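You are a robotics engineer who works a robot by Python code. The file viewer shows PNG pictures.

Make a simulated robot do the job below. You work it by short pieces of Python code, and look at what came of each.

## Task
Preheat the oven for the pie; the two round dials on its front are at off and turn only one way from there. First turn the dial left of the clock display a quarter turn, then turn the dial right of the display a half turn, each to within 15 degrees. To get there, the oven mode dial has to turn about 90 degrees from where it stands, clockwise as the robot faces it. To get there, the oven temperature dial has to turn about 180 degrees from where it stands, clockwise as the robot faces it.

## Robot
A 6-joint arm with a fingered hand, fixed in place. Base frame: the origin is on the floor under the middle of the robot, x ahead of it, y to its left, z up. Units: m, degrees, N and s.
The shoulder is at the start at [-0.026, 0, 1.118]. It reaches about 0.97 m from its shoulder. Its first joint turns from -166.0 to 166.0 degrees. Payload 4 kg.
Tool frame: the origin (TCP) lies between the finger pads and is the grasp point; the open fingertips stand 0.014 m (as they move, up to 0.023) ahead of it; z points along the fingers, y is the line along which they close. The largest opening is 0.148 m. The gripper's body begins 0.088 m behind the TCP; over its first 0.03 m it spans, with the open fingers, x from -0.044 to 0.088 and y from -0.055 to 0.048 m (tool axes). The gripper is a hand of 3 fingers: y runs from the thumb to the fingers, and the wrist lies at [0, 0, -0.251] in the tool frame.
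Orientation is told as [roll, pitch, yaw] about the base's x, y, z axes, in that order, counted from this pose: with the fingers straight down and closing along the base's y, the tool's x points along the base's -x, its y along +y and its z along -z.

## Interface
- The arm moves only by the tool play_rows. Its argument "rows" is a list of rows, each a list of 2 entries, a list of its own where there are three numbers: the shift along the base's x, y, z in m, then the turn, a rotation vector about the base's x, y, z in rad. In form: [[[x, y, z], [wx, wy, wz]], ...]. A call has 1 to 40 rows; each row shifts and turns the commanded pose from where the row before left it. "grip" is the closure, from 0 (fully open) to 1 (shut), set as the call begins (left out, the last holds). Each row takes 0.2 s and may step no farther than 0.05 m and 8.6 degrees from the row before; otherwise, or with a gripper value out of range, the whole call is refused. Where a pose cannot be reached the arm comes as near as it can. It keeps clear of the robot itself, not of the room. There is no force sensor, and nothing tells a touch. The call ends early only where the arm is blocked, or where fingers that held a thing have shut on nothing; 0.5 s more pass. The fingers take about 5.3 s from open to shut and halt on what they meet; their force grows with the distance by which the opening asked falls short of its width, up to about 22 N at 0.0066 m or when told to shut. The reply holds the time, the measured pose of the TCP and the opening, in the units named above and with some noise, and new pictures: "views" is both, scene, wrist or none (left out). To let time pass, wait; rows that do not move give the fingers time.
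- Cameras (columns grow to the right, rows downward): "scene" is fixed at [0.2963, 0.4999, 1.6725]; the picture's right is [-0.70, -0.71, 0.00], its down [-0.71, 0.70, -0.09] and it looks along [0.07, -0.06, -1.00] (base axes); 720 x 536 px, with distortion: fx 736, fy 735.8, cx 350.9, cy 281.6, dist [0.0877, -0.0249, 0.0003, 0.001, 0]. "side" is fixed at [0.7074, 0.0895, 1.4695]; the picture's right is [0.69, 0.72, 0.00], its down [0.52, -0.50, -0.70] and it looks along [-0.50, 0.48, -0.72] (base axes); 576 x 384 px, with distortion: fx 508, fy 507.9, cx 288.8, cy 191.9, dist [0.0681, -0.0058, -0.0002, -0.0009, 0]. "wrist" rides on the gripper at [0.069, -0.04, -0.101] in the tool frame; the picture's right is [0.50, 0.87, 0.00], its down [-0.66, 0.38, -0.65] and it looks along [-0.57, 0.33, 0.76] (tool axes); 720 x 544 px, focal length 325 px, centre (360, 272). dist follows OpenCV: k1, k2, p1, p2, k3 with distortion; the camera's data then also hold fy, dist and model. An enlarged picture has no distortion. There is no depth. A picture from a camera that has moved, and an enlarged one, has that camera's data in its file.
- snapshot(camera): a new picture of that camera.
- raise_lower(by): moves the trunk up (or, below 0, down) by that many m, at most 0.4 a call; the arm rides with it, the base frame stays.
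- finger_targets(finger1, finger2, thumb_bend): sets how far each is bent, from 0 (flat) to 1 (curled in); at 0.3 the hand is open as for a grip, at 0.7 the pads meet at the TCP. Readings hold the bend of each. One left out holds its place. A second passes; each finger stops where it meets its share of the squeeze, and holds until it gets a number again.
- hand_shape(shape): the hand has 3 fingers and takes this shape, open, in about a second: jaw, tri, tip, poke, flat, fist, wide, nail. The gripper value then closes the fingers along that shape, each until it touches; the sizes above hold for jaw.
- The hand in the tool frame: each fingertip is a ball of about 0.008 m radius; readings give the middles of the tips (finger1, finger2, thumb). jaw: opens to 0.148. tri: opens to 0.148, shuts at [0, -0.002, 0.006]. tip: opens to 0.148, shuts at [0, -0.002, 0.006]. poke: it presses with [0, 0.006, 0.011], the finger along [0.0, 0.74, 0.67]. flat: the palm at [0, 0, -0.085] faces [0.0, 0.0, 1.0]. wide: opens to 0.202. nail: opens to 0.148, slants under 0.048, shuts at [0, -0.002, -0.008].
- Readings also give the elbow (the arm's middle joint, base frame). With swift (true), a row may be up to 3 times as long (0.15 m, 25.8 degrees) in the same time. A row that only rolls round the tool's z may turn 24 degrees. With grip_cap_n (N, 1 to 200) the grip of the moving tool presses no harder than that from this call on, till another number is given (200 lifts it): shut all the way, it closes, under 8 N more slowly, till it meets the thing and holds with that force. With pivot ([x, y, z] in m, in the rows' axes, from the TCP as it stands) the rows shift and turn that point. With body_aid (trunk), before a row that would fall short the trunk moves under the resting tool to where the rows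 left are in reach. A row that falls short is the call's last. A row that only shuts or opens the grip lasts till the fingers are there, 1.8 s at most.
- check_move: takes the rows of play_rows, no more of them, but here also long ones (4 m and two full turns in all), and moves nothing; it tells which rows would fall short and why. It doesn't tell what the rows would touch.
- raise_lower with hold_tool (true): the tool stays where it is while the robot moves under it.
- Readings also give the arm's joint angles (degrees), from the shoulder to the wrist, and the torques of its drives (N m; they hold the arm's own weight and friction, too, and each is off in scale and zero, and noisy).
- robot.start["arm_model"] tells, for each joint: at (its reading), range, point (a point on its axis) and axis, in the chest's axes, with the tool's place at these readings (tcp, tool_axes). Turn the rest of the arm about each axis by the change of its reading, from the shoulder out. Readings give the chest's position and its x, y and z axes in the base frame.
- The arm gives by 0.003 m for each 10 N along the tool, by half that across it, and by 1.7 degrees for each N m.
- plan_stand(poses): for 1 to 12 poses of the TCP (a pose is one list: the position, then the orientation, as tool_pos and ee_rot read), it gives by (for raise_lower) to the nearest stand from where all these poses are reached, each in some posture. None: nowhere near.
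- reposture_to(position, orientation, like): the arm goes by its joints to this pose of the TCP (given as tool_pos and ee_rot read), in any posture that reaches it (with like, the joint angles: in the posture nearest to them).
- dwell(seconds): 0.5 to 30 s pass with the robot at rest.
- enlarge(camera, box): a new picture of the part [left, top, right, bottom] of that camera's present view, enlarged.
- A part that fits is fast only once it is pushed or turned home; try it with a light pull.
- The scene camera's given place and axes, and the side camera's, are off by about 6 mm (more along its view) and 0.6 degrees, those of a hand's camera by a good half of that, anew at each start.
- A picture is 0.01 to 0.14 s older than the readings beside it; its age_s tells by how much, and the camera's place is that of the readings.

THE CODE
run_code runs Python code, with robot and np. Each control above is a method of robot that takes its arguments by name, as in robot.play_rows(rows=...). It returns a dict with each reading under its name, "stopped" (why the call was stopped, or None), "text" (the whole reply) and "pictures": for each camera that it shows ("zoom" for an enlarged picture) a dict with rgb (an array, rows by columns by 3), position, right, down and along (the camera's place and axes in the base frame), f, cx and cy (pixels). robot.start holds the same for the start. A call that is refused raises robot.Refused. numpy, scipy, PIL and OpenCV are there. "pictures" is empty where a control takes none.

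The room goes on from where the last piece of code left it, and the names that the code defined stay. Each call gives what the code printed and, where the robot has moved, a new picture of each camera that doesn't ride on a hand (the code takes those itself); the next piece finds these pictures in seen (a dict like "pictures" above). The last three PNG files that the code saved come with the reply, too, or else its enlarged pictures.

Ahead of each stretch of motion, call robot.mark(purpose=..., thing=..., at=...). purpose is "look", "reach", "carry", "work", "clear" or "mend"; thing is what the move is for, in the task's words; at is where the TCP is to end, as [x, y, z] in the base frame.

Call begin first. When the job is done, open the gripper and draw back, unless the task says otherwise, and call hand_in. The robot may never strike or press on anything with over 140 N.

Request:
begin()

```text
The code runs in /workdir/runs/start0.
clock: 0.0
tool_pos: [0.4034, 0.3202, 1.0424]
ee_rot: [0.0, 0.0, -0.1]
grip_width: 0.1479
shape: jaw
bend: [0.3, 0.3, 0.3]
fingertips: [[0.071, 0.041, 0.007], [-0.0704, 0.0413, 0.006], [0.0007, -0.0825, 0.0062]]
joint angles: [-38.5, 22.8, 0.0, 89.8, -5.7, 61.3, -49.0]
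joint torques: [-0.85, -10.31, 0.4, -5.51, 0.08, -0.01, -0.07]
elbow: [0.1571, 0.1117, 1.4252]
trunk travel left (down, up): [-0.268, 0.049]
chest position: [-0.0586, -0.0001, 1.1224]
chest axes: [[0.9903, 0.0004, -0.1391], [-0.0004, 1.0, 0.0], [0.1391, 0.0001, 0.9903]]
at 0 s; pictures: scene, side
```

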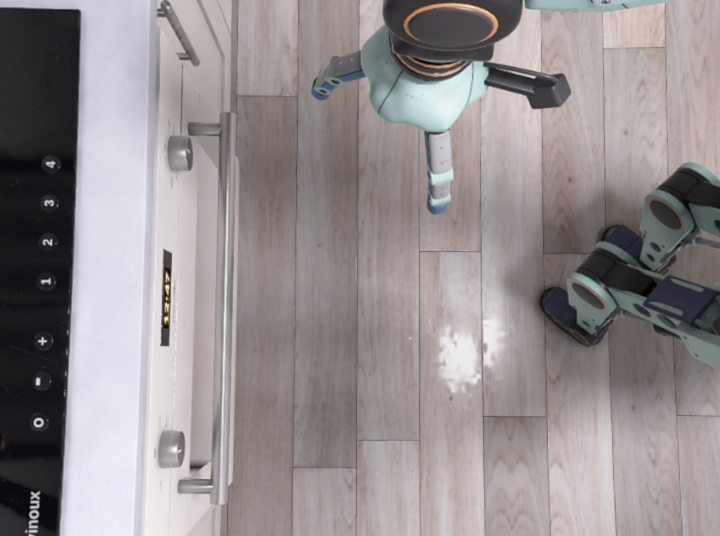

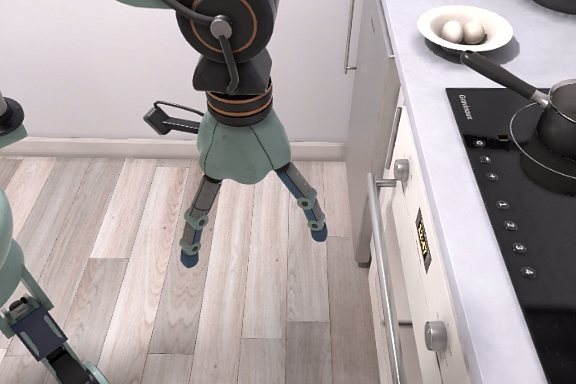

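```python
import json
for k,v in robot.start.items():
    if k!='pictures': print(k, v)
for c,p in robot.start['pictures'].items():
    print(c,{k:(v if k!='rgb' else v.shape) for k,v in p.items()})
r=robot.snapshot(camera='wrist')
from PIL import Image
w0=r['pictures']['wrist']
print({k:(v if k!='rgb' else v.shape) for k,v in w0.items()})
Image.fromarray(w0['rgb']).save('w0.png')
```

```text
stopped None
text clock: 0.0
tool_pos: [0.4034, 0.3202, 1.0424]
ee_rot: [0.0, 0.0, -0.1]
grip_width: 0.1479
shape: jaw
bend: [0.3, 0.3, 0.3]
fingertips: [[0.071, 0.041, 0.007], [-0.0704, 0.0413, 0.006], [0.0007, -0.0825, 0.0062]]
joint angles: [-38.5, 22.8, 0.0, 89.8, -5.7, 61.3, -49.0]
joint torques: [-0.85, -10.31, 0.4, -5.51, 0.08, -0.01, -0.07]
elbow: [0.1571, 0.1117, 1.4252]
trunk travel left (down, up): [-0.268, 0.049]
chest position: [-0.0586, -0.0001, 1.1224]
chest axes: [[0.9903, 0.0004, -0.1391], [-0.0004, 1.0, 0.0], [0.1391, 0.0001, 0.9903]]
clock 0.0
tool_pos [0.4034, 0.3202, 1.0424]
ee_rot [0.0, 0.0, -0.1]
grip_width 0.1479
shape jaw
bend [0.3, 0.3, 0.3]
fingertips [[0.071, 0.041, 0.007], [-0.0704, 0.0413, 0.006], [0.0007, -0.0825, 0.0062]]
joint angles [-38.5, 22.8, 0.0, 89.8, -5.7, 61.3, -49.0]
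joint torques [-0.85, -10.31, 0.4, -5.51, 0.08, -0.01, -0.07]
elbow [0.1571, 0.1117, 1.4252]
trunk travel left (down, up) [-0.268, 0.049]
chest position [-0.0586, -0.0001, 1.1224]
chest axes [[0.9903, 0.0004, -0.1391], [-0.0004, 1.0, 0.0], [0.1391, 0.0001, 0.9903]]
arm_model {'at': [-38.53, 22.8, 0.0, 89.77, -5.66, 61.28, -49.04], 'range': [[-164.0, 164.0], [-84.0, 118.0], [0.0, 0.0], [2.0, 147.0], [-164.0, 164.0], [-115.0, 115.0], [-172.0, 172.0]], 'point': [[0.03, 0.0, -0.1675], [0.03, 0.0, 0.0], [0.0641, 0.0271, 0.1035], [0.1709, 0.1122, 0.3304], [0.2622, 0.1849, 0.3231], [0.432, 0.3201, 0.2329], [0.4417, 0.3201, 0.1635]], 'axis': [[0.0, 0.0, -1.0], [-0.6229, 0.7823, 0.0], [0.0, 0.0, 0.0], [-0.6229, 0.7823, 0.0], [0.7224, 0.5752, -0.3838], [-0.6495, 0.7549, -0.0911], [0.139, 0.0001, -0.9903]], 'slides': [False, False, False, False, False, False, False], 'tcp': [0.4668, 0.3201, -0.0154], 'tool_axes': [[-0.9903, -0.0004, -0.139], [-0.0004, 1.0, 0.0], [0.139, 0.0001, -0.9903]]}
scene {'position': array([0.2963, 0.4999, 1.6725]), 'right': array([-0.7013, -0.7129,  0.    ]), 'down': array([-0.7099,  0.6984, -0.0912]), 'along': array([ 0.065 , -0.0639, -0.9958]), 'f': 736.0, 'cx': 350.9, 'cy': 281.6, 'fy': 735.8, 'dist': array([ 0.0877, -0.0249,  0.0003,  0.001 ,  0.    ]), 'model': 'radial', 'age_s': 0.024, 'rgb': (536, 720, 3)}
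wrist {'position': array([0.3355, 0.2819, 1.1422]), 'right': array([-5.020e-01,  8.648e-01,  4.000e-04]), 'down': array([0.6547, 0.3797, 0.6537]), 'along': array([ 0.5652,  0.3284, -0.7568]), 'f': 324.7, 'cx': 360.0, 'cy': 272.0, 'age_s': 0.044, 'rgb': (544, 720, 3)}
side {'position': array([0.7074, 0.0895, 1.4695]), 'right': array([0.6931, 0.7209, 0.    ]), 'down': array([ 0.5177, -0.4978, -0.6958]), 'along': array([-0.5016,  0.4823, -0.7182]), 'f': 508.0, 'cx': 288.8, 'cy': 191.9, 'fy': 507.9, 'dist': array([ 0.0681, -0.0058, -0.0002, -0.0009,  0.    ]), 'model': 'radial', 'age_s': 0.038, 'rgb': (384, 576, 3)}
{'position': array([0.3355, 0.2819, 1.1422]), 'right': array([-5.020e-01,  8.648e-01,  4.000e-04]), 'down': array([0.6547, 0.3797, 0.6537]), 'along': array([ 0.5652,  0.3284, -0.7568]), 'f': 324.7, 'cx': 360.0, 'cy': 272.0, 'age_s': 0.044, 'rgb': (544, 720, 3)}
at 0 s; pictures: w0.png
```

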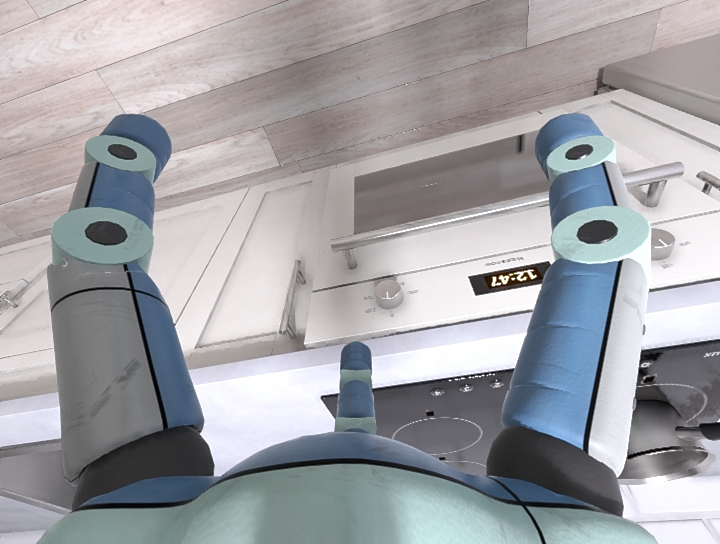

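```python
Z={}
def enl(name,cam,box):
    r=robot.enlarge(camera=cam,box=box)
    p=r['pictures']['zoom']; Z[name]=p
    print(name,{k:(v if k!='rgb' else v.shape) for k,v in p.items()})
    return p
def tile(names,fn,ncol=2):
    ims=[Z[n]['rgb'] for n in names]
    h=max(i.shape[0] for i in ims); w=max(i.shape[1] for i in ims)
    nr=(len(ims)+ncol-1)//ncol
    out=np.zeros((h*nr,w*ncol,3),np.uint8)
    for k,i in enumerate(ims):
        out[(k//ncol)*h:(k//ncol)*h+i.shape[0],(k%ncol)*w:(k%ncol)*w+i.shape[1]]=i
    Image.fromarray(out).save(fn)
enl('scL','scene',[130,415,220,485]); enl('scR','scene',[135,120,225,190])
enl('siL','side',[372,148,432,193]); enl('siR','side',[400,308,472,362])
enl('wL','wrist',[615,208,705,278]); enl('wR','wrist',[345,260,435,330])
tile(['scL','scR'],'a.png');tile(['siL','siR'],'b.png');tile(['wL','wR'],'c.png')
```

```text
scL {'position': array([0.2963, 0.4999, 1.6725]), 'right': array([-0.7013, -0.7129,  0.    ]), 'down': array([-0.7099,  0.6984, -0.0912]), 'along': array([ 0.065 , -0.0639, -0.9958]), 'f': 5713.1, 'cx': 1713.1, 'cy': -1025.4, 'age_s': 0.024, 'rgb': (540, 720, 3)}
scR {'position': array([0.2963, 0.4999, 1.6725]), 'right': array([-0.7013, -0.7129,  0.    ]), 'down': array([-0.7099,  0.6984, -0.0912]), 'along': array([ 0.065 , -0.0639, -0.9958]), 'f': 5699.5, 'cx': 1674.3, 'cy': 1244.3, 'age_s': 0.024, 'rgb': (540, 720, 3)}
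siL {'position': array([0.7074, 0.0895, 1.4695]), 'right': array([0.6931, 0.7209, 0.    ]), 'down': array([ 0.5177, -0.4978, -0.6958]), 'along': array([-0.5016,  0.4823, -0.7182]), 'f': 4339.9, 'cx': -675.5, 'cy': 374.3, 'age_s': 0.038, 'rgb': (384, 576, 3)}
siR {'position': array([0.7074, 0.0895, 1.4695]), 'right': array([0.6931, 0.7209, 0.    ]), 'down': array([ 0.5177, -0.4978, -0.6958]), 'along': array([-0.5016,  0.4823, -0.7182]), 'f': 3639.3, 'cx': -755.9, 'cy': -822.7, 'age_s': 0.038, 'rgb': (384, 576, 3)}
wL {'position': array([0.3355, 0.2819, 1.1422]), 'right': array([-5.020e-01,  8.648e-01,  4.000e-04]), 'down': array([0.6547, 0.3797, 0.6537]), 'along': array([ 0.5652,  0.3284, -0.7568]), 'f': 2523.4, 'cx': -1971.4, 'cy': 497.4, 'age_s': 0.044, 'rgb': (544, 720, 3)}
wR {'position': array([0.3355, 0.2819, 1.1422]), 'right': array([-5.020e-01,  8.648e-01,  4.000e-04]), 'down': array([0.6547, 0.3797, 0.6537]), 'along': array([ 0.5652,  0.3284, -0.7568]), 'f': 2523.4, 'cx': 126.9, 'cy': 93.3, 'age_s': 0.044, 'rgb': (544, 720, 3)}
at 0 s; pictures: a.png, b.png, c.png
```

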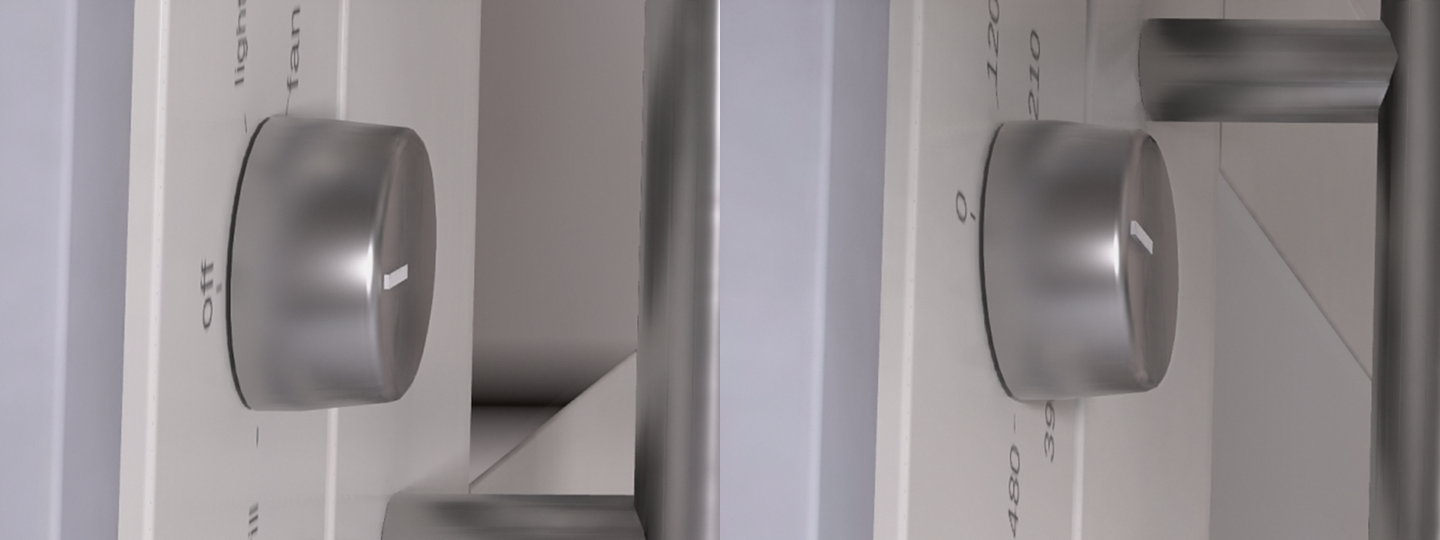

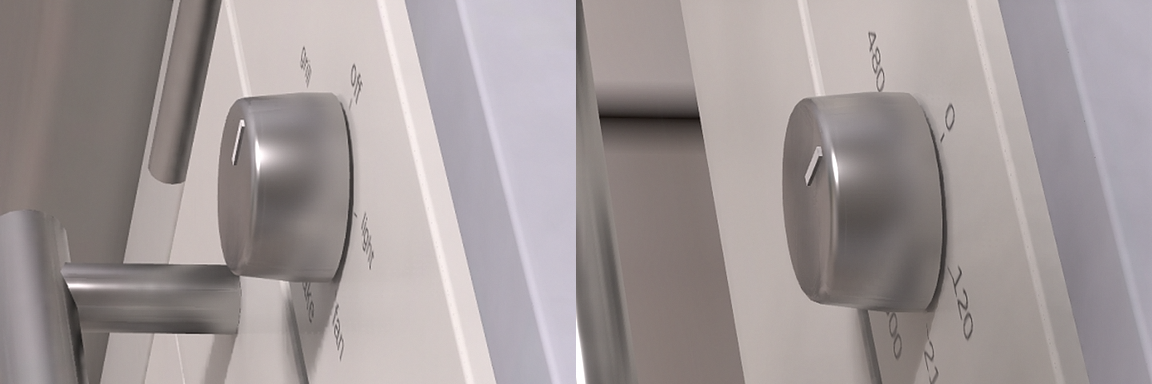

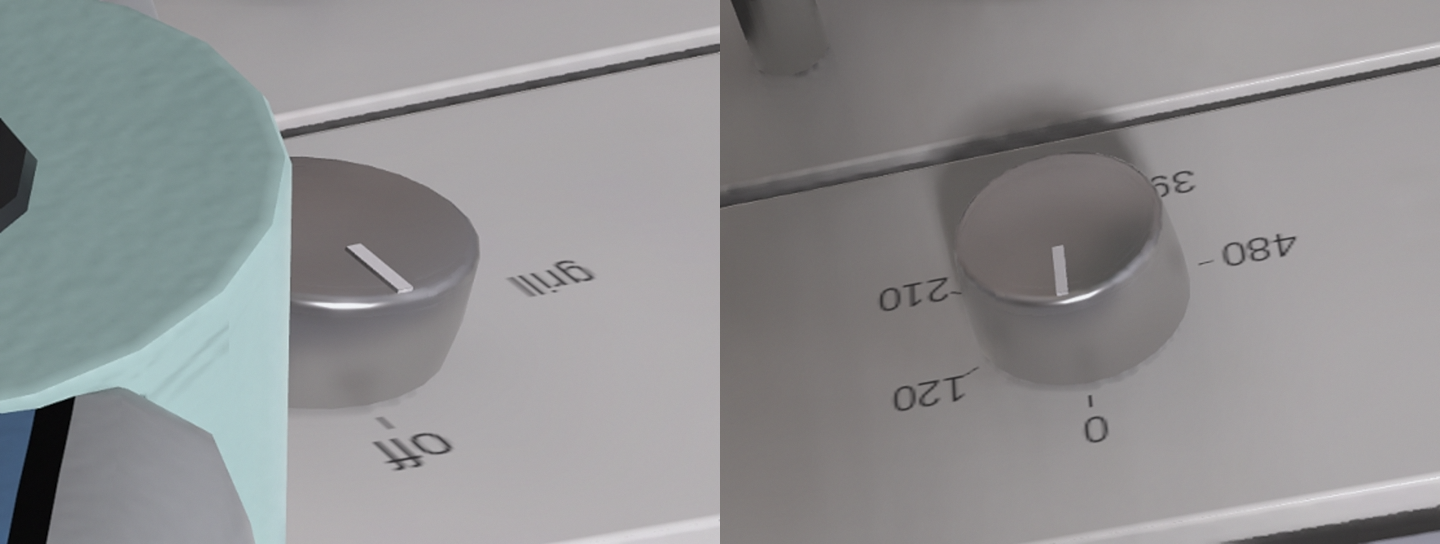

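```python
import cv2
np.set_printoptions(precision=4,suppress=True)
def ray(p,u,v):
    if 'dist' in p and p.get('dist') is not None and np.any(p['dist']):
        K=np.array([[p['f'],0,p['cx']],[0,p.get('fy',p['f']),p['cy']],[0,0,1]])
        x,y=cv2.undistortPoints(np.array([[[u,v]]],float),K,np.array(p['dist']))[0,0]
    else:
        x=(u-p['cx'])/p['f']; y=(v-p['cy'])/p['f']
    d=np.array(p['right'])*x+np.array(p['down'])*y+np.array(p['along'])
    return np.array(p['position']),d/np.linalg.norm(d)
def proj(p,X):
    X=np.atleast_2d(X)-np.array(p['position'])
    x=X@p['right']/(X@p['along']); y=X@p['down']/(X@p['along'])
    if 'dist' in p and p.get('dist') is not None:
        k1,k2,p1,p2,k3=p['dist']; r2=x*x+y*y; s=1+k1*r2+k2*r2**2+k3*r2**3
        x,y=x*s+2*p1*x*y+p2*(r2+2*x*x), y*s+p1*(r2+2*y*y)+2*p2*x*y
    return np.c_[x*p['f']+p['cx'],y*p.get('fy',p['f'])+p['cy']]
def tri(obs):
    A=np.zeros((3,3));b=np.zeros(3);R=[]
    for p,u,v in obs:
        o,d=ray(p,u,v);M=np.eye(3)-np.outer(d,d);A+=M;b+=M@o;R.append((o,M))
    X=np.linalg.solve(A,b)
    return X,[round(float(np.linalg.norm(M@(X-o))),4) for o,M in R]
pts={
'Lout':[(Z['scL'],387,282),(Z['siL'],241,121),(Z['wL'],404,290)],
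'Lin':[(Z['scL'],407,271),(Z['siL'],234,163),(Z['wL'],356,246)],
'Rout':[(Z['scR'],416,228),(Z['siR'],242,148),(Z['wR'],342,294)],
'Rin':[(Z['scR'],432,246),(Z['siR'],233,183),(Z['wR'],338,246)],
'Ltick':[(Z['scL'],219,289),(Z['siL'],351,101),(Z['wL'],386,423)],
'Rtick':[(Z['scR'],253,216),(Z['siR'],366,137),(Z['wR'],370,401)],
'R0':[(Z['scR'],241,207),(Z['siR'],374,117),(Z['wR'],376,430)],
}
T={}
for k,o in pts.items():
    X,e=tri(o);T[k]=X;print(k,X,e)
    for pair in [(0,1),(0,2),(1,2)]:
        print('    ',pair,*tri([o[i] for i in pair]))
S=robot.start['pictures']
Image.fromarray(cv2.resize(S['scene']['rgb'],None,fx=2,fy=2,interpolation=cv2.INTER_CUBIC)).save('a.png')
Image.fromarray(cv2.resize(S['side']['rgb'],None,fx=2,fy=2,interpolation=cv2.INTER_CUBIC)).save('b.png')
Image.fromarray(cv2.resize(S['wrist']['rgb'],None,fx=2,fy=2,interpolation=cv2.INTER_CUBIC)).save('c.png')
```

```text
Lout [0.3486 0.7139 0.8308] [0.0029, 0.004, 0.0034]
     (0, 1) [0.3481 0.7134 0.8349] [0.0027, 0.0027]
     (0, 2) [0.3508 0.718  0.8243] [0.0, 0.0]
     (1, 2) [0.3493 0.7062 0.8361] [0.0028, 0.0028]
Lin [0.3486 0.714  0.8189] [0.0027, 0.0035, 0.0028]
     (0, 1) [0.3481 0.7135 0.8223] [0.0025, 0.0025]
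     (0, 2) [0.3505 0.7176 0.8133] [0.0002, 0.0002]
     (1, 2) [0.3491 0.707  0.8239] [0.0022, 0.0022]
Rout [0.5882 0.4724 0.8357] [0.0039, 0.0024, 0.0027]
     (0, 1) [0.5884 0.472  0.8408] [0.0024, 0.0024]
     (0, 2) [0.5935 0.4741 0.8278] [0.0017, 0.0017]
     (1, 2) [0.5859 0.4716 0.8357] [0.0014, 0.0014]
Rin [0.5888 0.4725 0.8233] [0.0039, 0.0022, 0.0027]
     (0, 1) [0.5892 0.4719 0.8285] [0.0023, 0.0023]
     (0, 2) [0.5938 0.4741 0.8157] [0.002, 0.002]
     (1, 2) [0.5866 0.472  0.8228] [0.0012, 0.0012]
Ltick [0.3643 0.7305 0.8365] [0.0029, 0.004, 0.0034]
     (0, 1) [0.3639 0.7297 0.8408] [0.0027, 0.0027]
     (0, 2) [0.3666 0.7345 0.8302] [0.0002, 0.0002]
     (1, 2) [0.3645 0.7234 0.841 ] [0.0028, 0.0028]
Rtick [0.6044 0.4886 0.8406] [0.0043, 0.0026, 0.0028]
     (0, 1) [0.6046 0.488  0.846 ] [0.0027, 0.0027]
     (0, 2) [0.6102 0.4906 0.8327] [0.0019, 0.0019]
     (1, 2) [0.602  0.4877 0.8406] [0.0014, 0.0014]
R0 [0.6042 0.4891 0.8474] [0.0042, 0.0026, 0.0027]
     (0, 1) [0.6043 0.4884 0.8526] [0.0027, 0.0027]
     (0, 2) [0.6098 0.491  0.8398] [0.0019, 0.0019]
     (1, 2) [0.6017 0.4881 0.8473] [0.0014, 0.0014]
at 0 s; pictures: a.png, b.png, c.png
```

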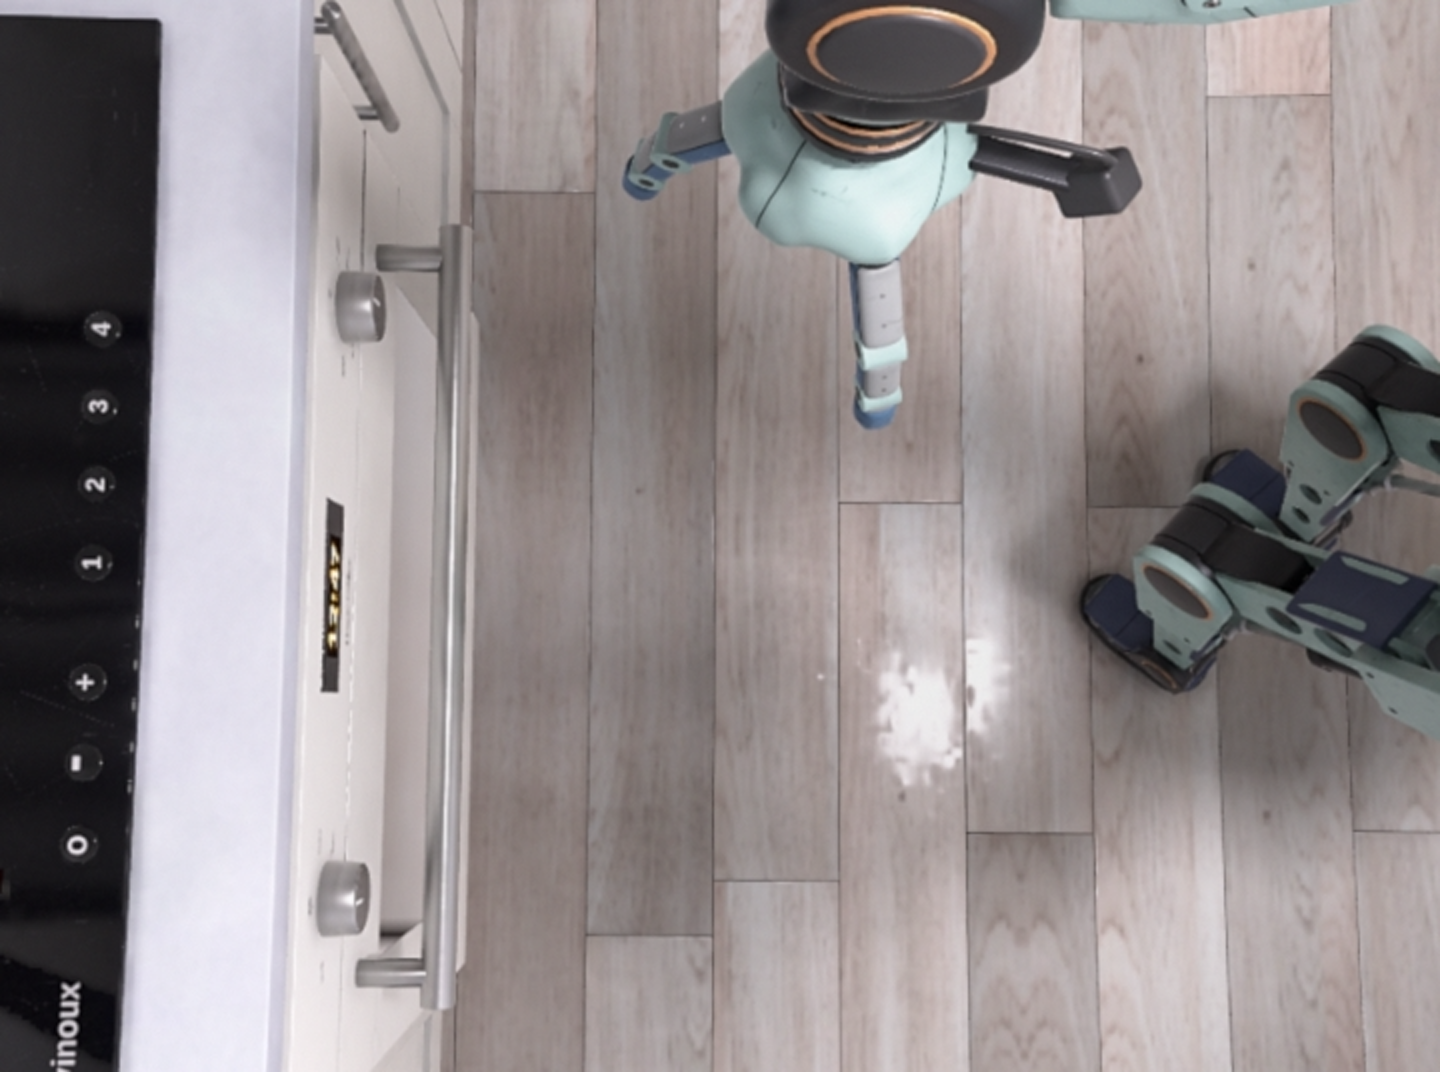

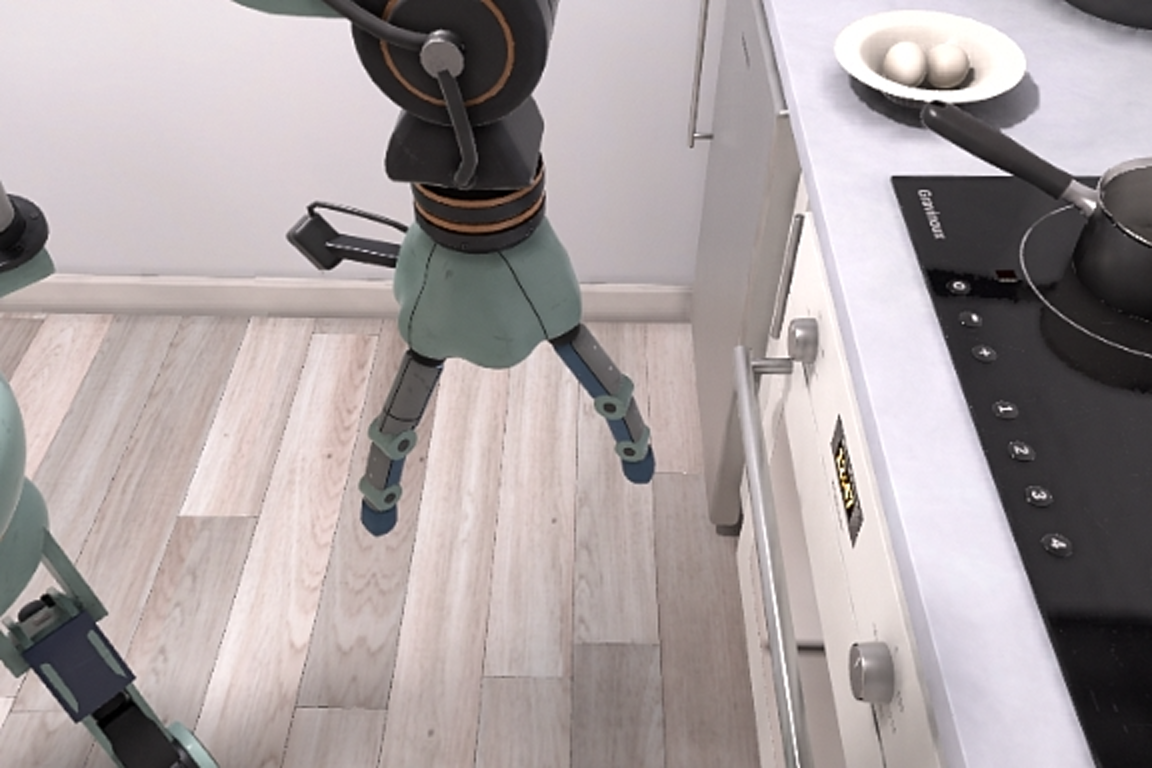

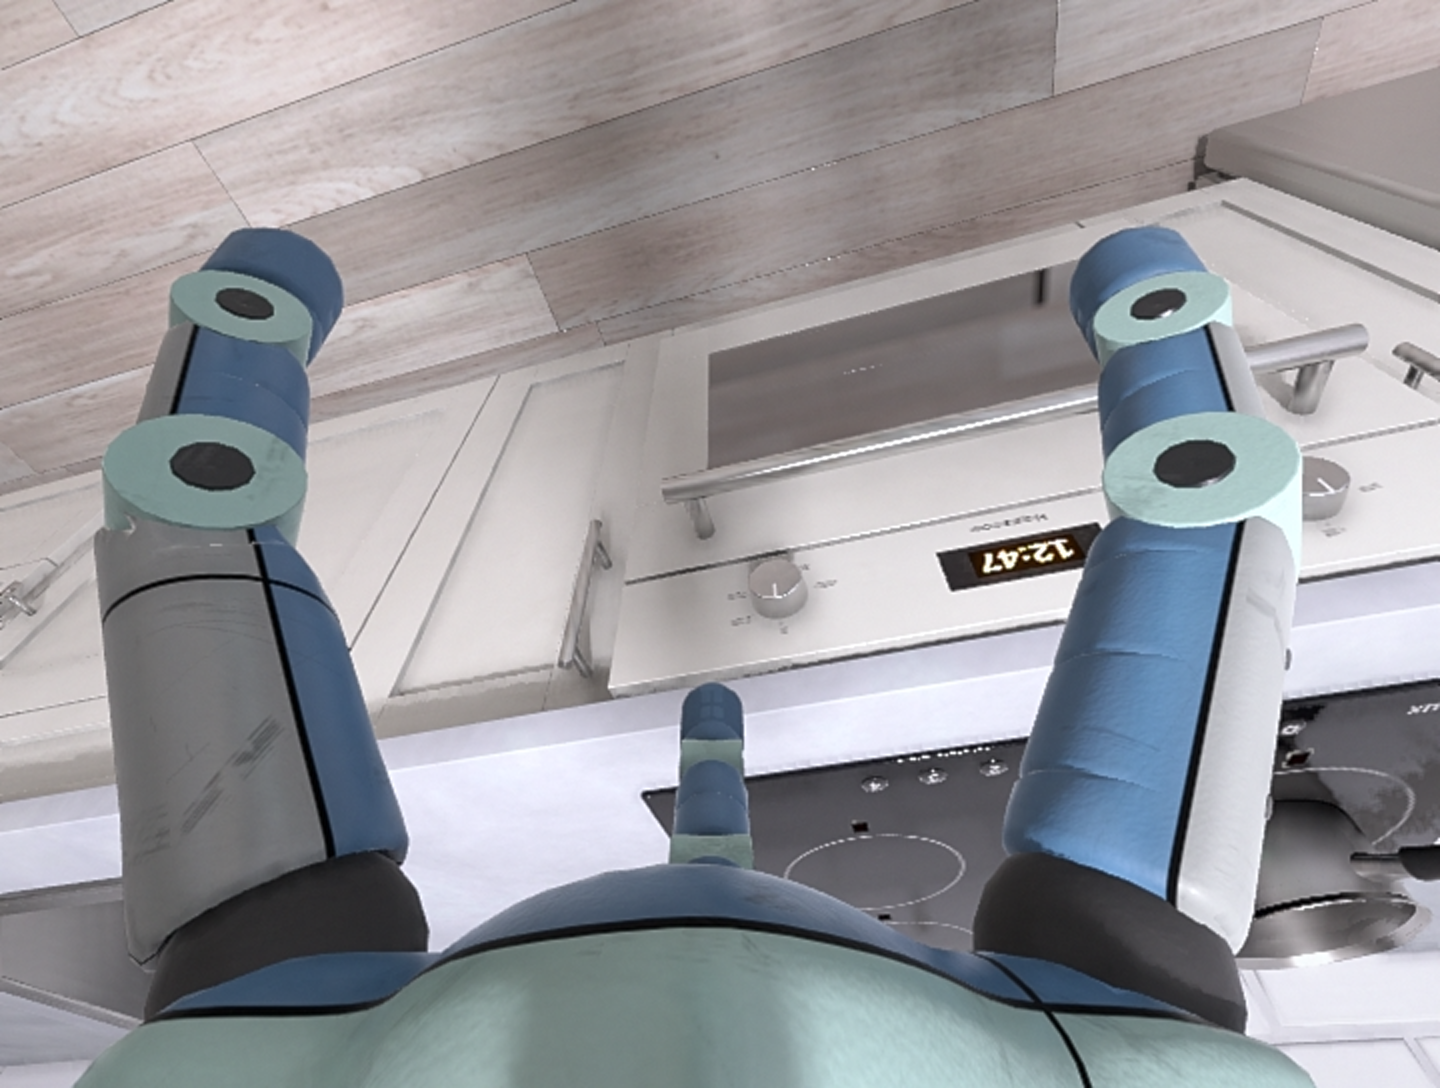

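```python
enl('scC','scene',[100,240,250,355]); enl('siC','side',[375,202,485,277]); enl('wC','wrist',[460,240,560,315])
tile(['scC','siC','wC'],'a.png')
enl('scF1','scene',[295,60,375,120]); enl('scF2','scene',[400,165,480,225]); enl('siF1','side',[155,220,230,275]); enl('siF2','side',[280,195,355,250])
tile(['scF1','scF2','siF1','siF2'],'b.png')
enl('scH','scene',[170,95,260,165]); enl('scH2','scene',[160,455,250,525]); enl('wH','wrist',[315,220,395,280]); enl('wH2','wrist',[620,150,700,210])
tile(['scH','scH2','wH','wH2'],'c.png')
from scipy.spatial.transform import Rotation as Rot
R0=np.diag([-1.,1,-1])
def Rtool(rpy): return Rot.from_euler('xyz',rpy,degrees=True).as_matrix()@R0
def rpy_of(R): return Rot.from_matrix(R@R0.T).as_euler('xyz',degrees=True)
st=robot.start
tips=np.array(st['tool_pos'])+np.array(st['fingertips'])@Rtool(st['ee_rot']).T
for n in ['scF1','scF2','siF1','siF2']: print(n,proj(Z[n],tips))
print(proj(S['wrist'],tips))
```

```text
scC {'position': array([0.2963, 0.4999, 1.6725]), 'right': array([-0.7013, -0.7129,  0.    ]), 'down': array([-0.7099,  0.6984, -0.0912]), 'along': array([ 0.065 , -0.0639, -0.9958]), 'f': 3463.4, 'cx': 1182.0, 'cy': 195.4, 'age_s': 0.024, 'rgb': (540, 720, 3)}
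siC {'position': array([0.7074, 0.0895, 1.4695]), 'right': array([0.6931, 0.7209, 0.    ]), 'down': array([ 0.5177, -0.4978, -0.6958]), 'along': array([-0.5016,  0.4823, -0.7182]), 'f': 2606.7, 'cx': -431.4, 'cy': -51.5, 'age_s': 0.038, 'rgb': (384, 576, 3)}
wC {'position': array([0.3355, 0.2819, 1.1422]), 'right': array([-0.502 ,  0.8648,  0.0004]), 'down': array([0.6547, 0.3797, 0.6537]), 'along': array([ 0.5652,  0.3284, -0.7568]), 'f': 2337.9, 'cx': -720.0, 'cy': 232.4, 'age_s': 0.044, 'rgb': (544, 720, 3)}
scF1 {'position': array([0.2963, 0.4999, 1.6725]), 'right': array([-0.7013, -0.7129,  0.    ]), 'down': array([-0.7099,  0.6984, -0.0912]), 'along': array([ 0.065 , -0.0639, -0.9958]), 'f': 6650.4, 'cx': 503.3, 'cy': 1991.2, 'age_s': 0.024, 'rgb': (540, 720, 3)}
scF2 {'position': array([0.2963, 0.4999, 1.6725]), 'right': array([-0.7013, -0.7129,  0.    ]), 'down': array([-0.7099,  0.6984, -0.0912]), 'along': array([ 0.065 , -0.0639, -0.9958]), 'f': 6638.9, 'cx': -440.8, 'cy': 1049.2, 'age_s': 0.024, 'rgb': (540, 720, 3)}
siF1 {'position': array([0.7074, 0.0895, 1.4695]), 'right': array([0.6931, 0.7209, 0.    ]), 'down': array([ 0.5177, -0.4978, -0.6958]), 'along': array([-0.5016,  0.4823, -0.7182]), 'f': 3554.3, 'cx': 958.6, 'cy': -195.8, 'age_s': 0.038, 'rgb': (384, 576, 3)}
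siF2 {'position': array([0.7074, 0.0895, 1.4695]), 'right': array([0.6931, 0.7209, 0.    ]), 'down': array([ 0.5177, -0.4978, -0.6958]), 'along': array([-0.5016,  0.4823, -0.7182]), 'f': 3549.1, 'cx': 87.5, 'cy': -21.9, 'age_s': 0.038, 'rgb': (384, 576, 3)}
scH {'position': array([0.2963, 0.4999, 1.6725]), 'right': array([-0.7013, -0.7129,  0.    ]), 'down': array([-0.7099,  0.6984, -0.0912]), 'along': array([ 0.065 , -0.0639, -0.9958]), 'f': 5706.3, 'cx': 1407.1, 'cy': 1438.0, 'age_s': 0.024, 'rgb': (540, 720, 3)}
scH2 {'position': array([0.2963, 0.4999, 1.6725]), 'right': array([-0.7013, -0.7129,  0.    ]), 'down': array([-0.7099,  0.6984, -0.0912]), 'along': array([ 0.065 , -0.0639, -0.9958]), 'f': 5747.4, 'cx': 1488.4, 'cy': -1341.0, 'age_s': 0.024, 'rgb': (540, 720, 3)}
wH {'position': array([0.3355, 0.2819, 1.1422]), 'right': array([-0.502 ,  0.8648,  0.0004]), 'down': array([0.6547, 0.3797, 0.6537]), 'along': array([ 0.5652,  0.3284, -0.7568]), 'f': 2922.4, 'cx': 405.0, 'cy': 470.0, 'age_s': 0.044, 'rgb': (544, 720, 3)}
wH2 {'position': array([0.3355, 0.2819, 1.1422]), 'right': array([-0.502 ,  0.8648,  0.0004]), 'down': array([0.6547, 0.3797, 0.6537]), 'along': array([ 0.5652,  0.3284, -0.7568]), 'f': 2922.4, 'cx': -2340.0, 'cy': 1100.0, 'age_s': 0.044, 'rgb': (544, 720, 3)}
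scF1 [[1259.6109 1328.2892]
 [ 241.0949  315.022 ]
 [1640.5965  -37.6483]]
scF2 [[ 314.2031  387.4356]
 [-702.5517 -624.0795]
 [ 694.5298 -976.14  ]]
siF1 [[ 598.5986 -349.9718]
 [1175.5369   90.8813]
 [ 265.4433  268.0637]]
siF2 [[-271.9747 -175.8462]
 [ 304.1195  264.3619]
 [-604.6426  441.2851]]
[[576.5643 143.4731]
 [358.6382 362.885 ]
 [134.5801 139.8308]]
at 0 s; pictures: a.png, b.png, c.png
```

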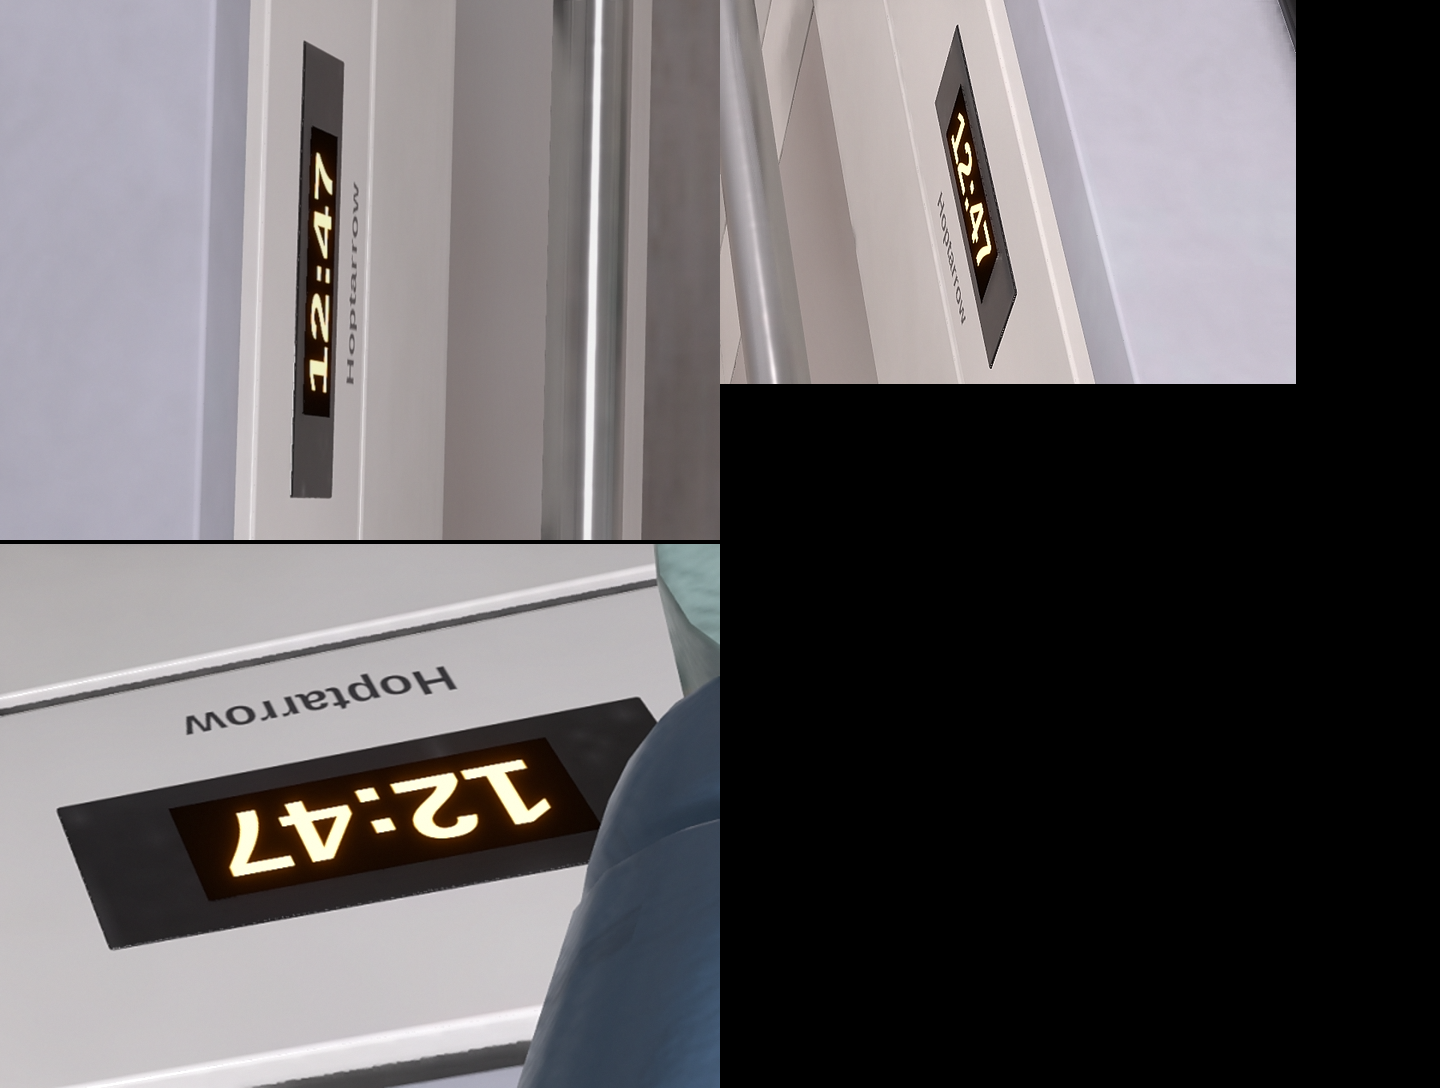

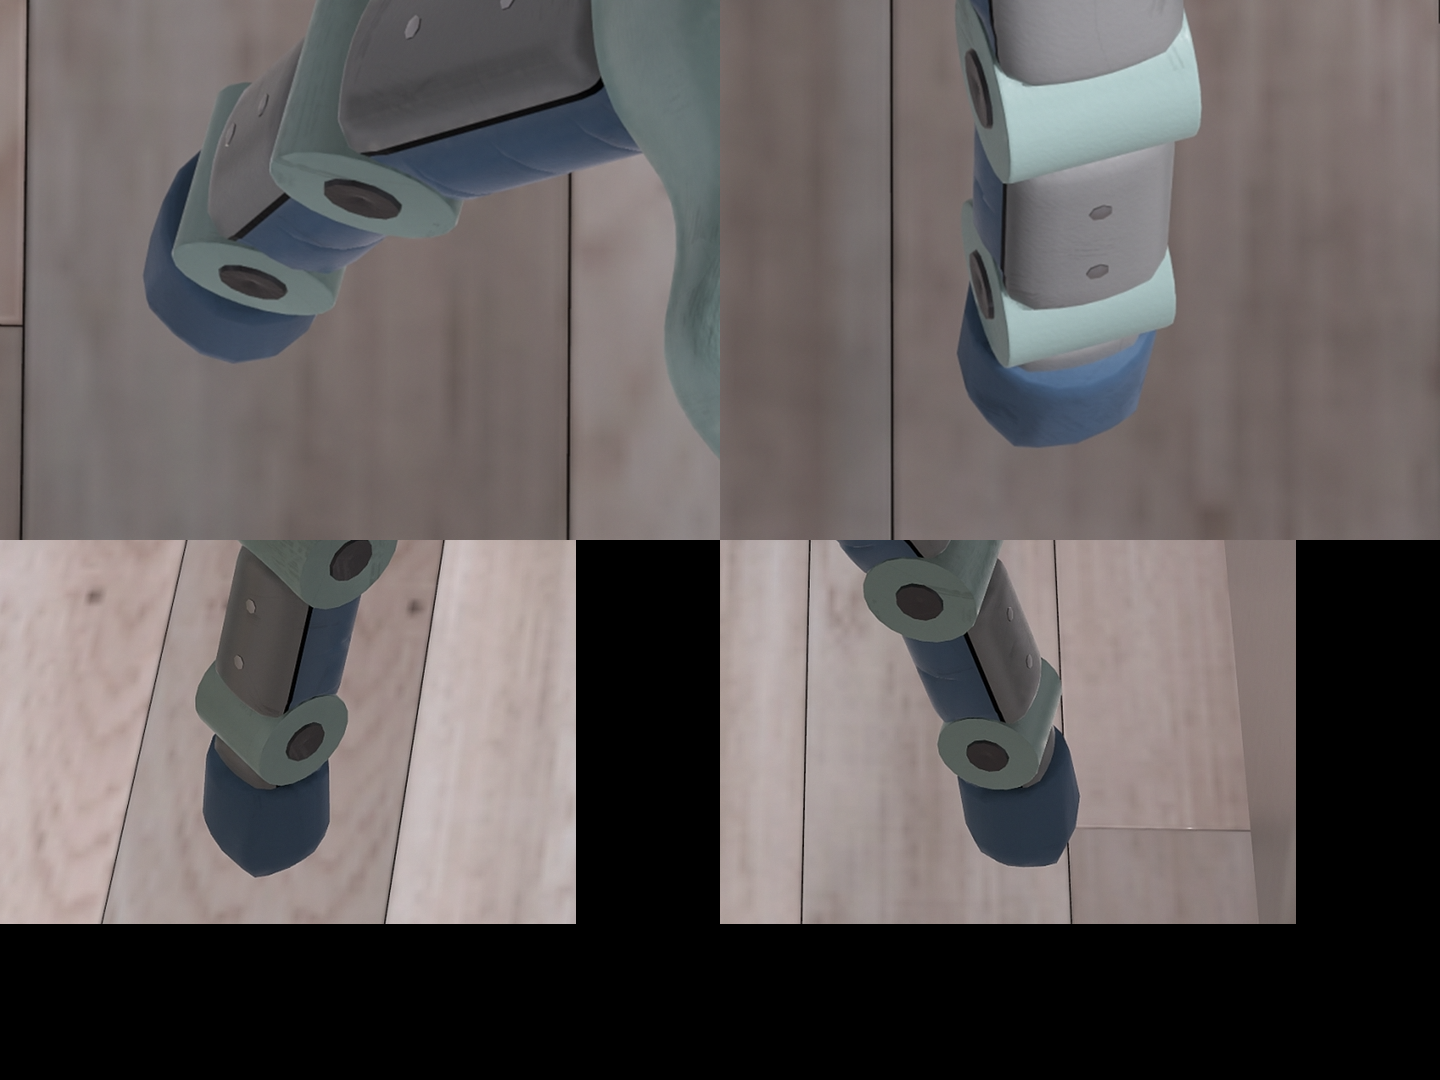

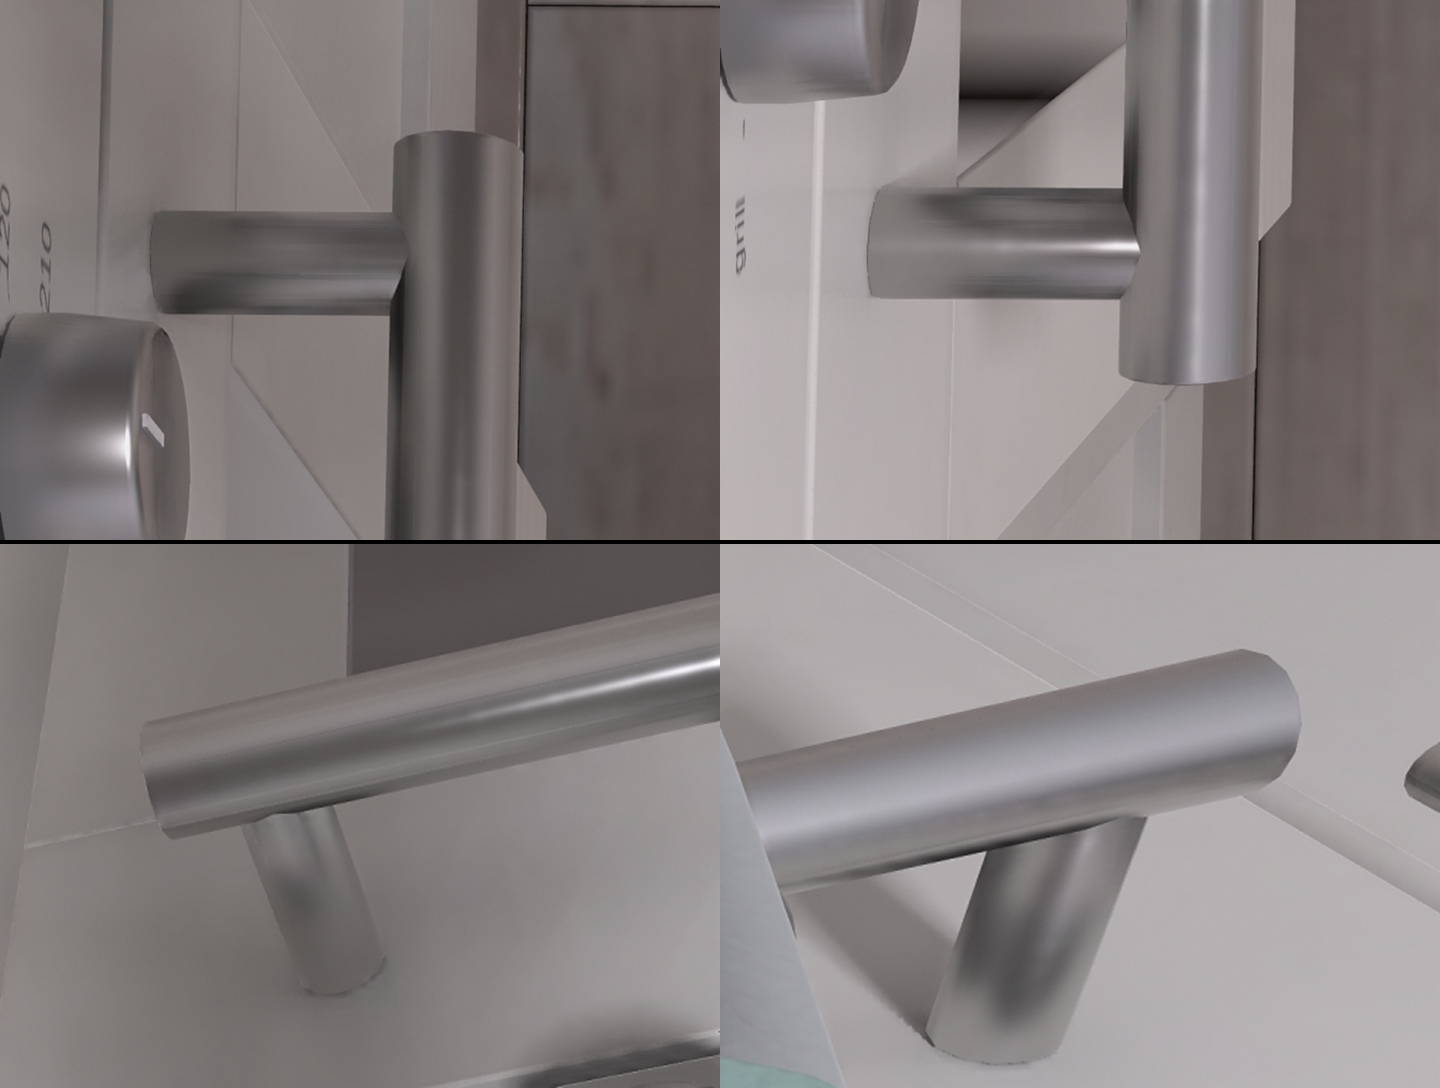

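```python
from scipy.optimize import least_squares
def onplane(p,u,v,P0,n):
    o,d=ray(p,u,v); return o+d*((np.array(P0)-o)@n/(d@n))
ez=np.array([0,0,1.])
for uv in [(594,192),(474,190),(715,880),(837,880),(839,502),(963,502),(589,935),(712,935),(967,831),(1093,832)]:
    X=onplane(S['scene'],uv[0]/2,uv[1]/2,[0,0,0],ez); print(uv,X,2*proj(S['wrist'],X),2*proj(S['side'],X))
OBS=[]
for k in ['Lout','Lin','Rout','Rin','Ltick','Rtick']:
    for cam,(p,u,v) in zip(['scene','side','wrist'],pts[k]): OBS.append((k,cam,p,u,v,2.5))
for k,u,v in [('TR',304,41),('BR',344,63),('TL',291,497),('BL',331,498)]: OBS.append((k,'scene',Z['scC'],u,v,2))
for k,u,v in [('TR',297,291),('BR',271,368),('TL',238,25),('BL',215,103)]: OBS.append((k,'side',Z['siC'],u,v,2))
for k,u,v in [('TR',110,405),('BR',57,264),('BL',641,153)]: OBS.append((k,'wrist',Z['wC'],u,v,2))
OBS+=[('HR','scene',Z['scH'],458,147,4),('HR','wrist',Z['wH'],156,237,4),('HL','scene',Z['scH2'],467,371,4),('HL','wrist',Z['wH2'],538,174,6)]
OBS+=[('t1','scene',Z['scF1'],238,280,25),('t0','scene',Z['scF2'],325,365,25),('t2','side',Z['siF1'],265,280,15),('t1','side',Z['siF2'],302,270,15)]
names=['ox','oy','oz','psi','s','dF','ho','ht','w','h1','h2','L','dh','hh']
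x0=np.array([0.484,0.609,0.815,45,0.17,0.023,0.017,0.023,0.056,0.02,-0.015,0.24,0.05,-0.07])
def frame(x):
    ps=np.radians(x[3]); n=np.array([np.cos(ps),np.sin(ps),0]); r=np.array([n[1],-n[0],0]); return x[:3],n,r
def model(x):
    O,n,r=frame(x); s,dF,ho,ht,w,h1,h2,L,dh,hh=x[4:14]
    P=lambda a,d,h:O+a*r-d*n+h*ez
    hi=0.0045
    return dict(Lout=P(-s,dF,ho),Lin=P(-s,dF,hi),Rout=P(s,dF,ho),Rin=P(s,dF,hi),Ltick=P(-s,0,ht),Rtick=P(s,0,ht),
      TR=P(w,0.0005,h1),TL=P(-w,0.0005,h1),BR=P(w,0.001,h2),BL=P(-w,0.001,h2),HR=P(L,dh,hh),HL=P(-L,dh,hh),t0=tips[0],t1=tips[1],t2=tips[2])
def corr(p,c):
    # correction in the camera's own axes
    A=np.c_[p['right'],p['down'],p['along']]
    U,_,Vt=np.linalg.svd(A);A=U@Vt
    B=A@Rot.from_rotvec(c[3:]).as_matrix()
    q=dict(p); q['position']=np.array(p['position'])+A@c[:3]; q['right'],q['down'],q['along']=B.T
    return q
sig={'scene':np.array([.004,.004,.008,.007,.007,.007]),'side':np.array([.004,.004,.008,.007,.007,.007]),'wrist':np.array([.002,.002,.004,.004,.004,.004])}
cams=['scene','side','wrist']
def res(x):
    M=model(x); C={c:x[14+6*i:20+6*i] for i,c in enumerate(cams)}
    out=[]
    for k,c,p,u,v,s in OBS: out+=list((proj(corr(p,C[c]),M[k])[0]-[u,v])/s)
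    for c in cams: out+=list(C[c]/sig[c])
    return np.array(out)
sol=least_squares(res,np.r_[x0,np.zeros(18)],x_scale='jac')
sd=np.sqrt(np.diag(np.linalg.inv(sol.jac.T@sol.jac)))
for n_,v,s in zip(names,sol.x,sd): print(n_,round(v,4),round(s,4))
print(sol.x[14:].reshape(3,6)); print(np.round(sol.fun,1))
```

```text
(594, 192) [0.8021 0.1782 0.    ] [[527.4773 258.7489]] [[ 709.5145 1436.4629]]
(474, 190) [0.9008 0.2761 0.    ] [[561.0704 335.9268]] [[ 853.3926 1444.369 ]]
(715, 880) [0.1424 0.6308 0.    ] [[1017.2903   -8.869 ]] [[576.6687 677.7808]]
(837, 880) [0.0474 0.5338 0.    ] [[1019.7474 -151.223 ]] [[489.9277 677.2297]]
(839, 502) [0.3455 0.2314 0.    ] [[682.5569 -33.7151]] [[458.9391 992.6531]]
(963, 502) [0.2464 0.1308 0.    ] [[ 646.5859 -188.5791]] [[346.1012 992.5006]]
(589, 935) [0.1981 0.7722 0.    ] [[1057.4741   98.3236]] [[664.14   644.4745]]
(712, 935) [0.1024 0.6751 0.    ] [[1064.0719  -21.1957]] [[579.2626 643.443 ]]
(967, 831) [-0.0159  0.3922  0.    ] [[ 970.9509 -320.7345]] [[391.8963 709.7523]]
(1093, 832) [-0.1135  0.2931  0.    ] [[ 968.0217 -551.5433]] [[300.1335 709.586 ]]
ox 0.4832 0.0017
oy 0.6087 0.0026
oz 0.8183 0.0033
psi 45.1882 0.1885
s 0.1691 0.0013
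dF 0.0229 0.0003
ho 0.0161 0.0004
ht 0.0218 0.0004
w 0.0543 0.0005
h1 0.0213 0.0005
h2 -0.0176 0.0005
L 0.2463 0.002
dh 0.0503 0.0008
hh -0.0933 0.0016
[[-0.0034  0.      0.0097 -0.0018  0.0065 -0.0024]
 [ 0.0014 -0.0009 -0.003  -0.0005 -0.0016  0.0029]
 [ 0.0009  0.0002 -0.0054 -0.0019  0.0013  0.0012]]
[ 0.3  0.2  0.4  0.6  1.5 -0.2 -0.5  0.1 -0.  -0.5 -0.5 -0.2 -0.4 -0.2
  0.6  1.3 -0.3 -0.5 -0.2  0.9 -0.5 -0.8 -0.4  0.1 -1.  -0.8  0.6  1.2
 -0.7  0.7 -1.  -0.   1.1  0.4 -0.2  0.3  0.7  0.1  0.8 -0.5  0.5  0.1
  1.1 -0.2 -0.7  0.2 -0.9 -0.6 -0.7 -0.9 -0.4 -1.2  0.4  0.   0.3 -0.1
 -0.1 -0.3  0.5 -0.4  0.3  0.3  0.2  0.4 -0.6  0.3 -0.2 -0.2 -0.2  0.1
  0.2 -0.6 -0.1 -0.3 -0.9  0.   1.2 -0.3  0.9 -0.3  0.4 -0.2 -0.4 -0.1
 -0.2  0.4  0.5  0.1 -1.4 -0.5  0.3  0.3]
at 0 s; pictures: none, as the robot has not moved
```

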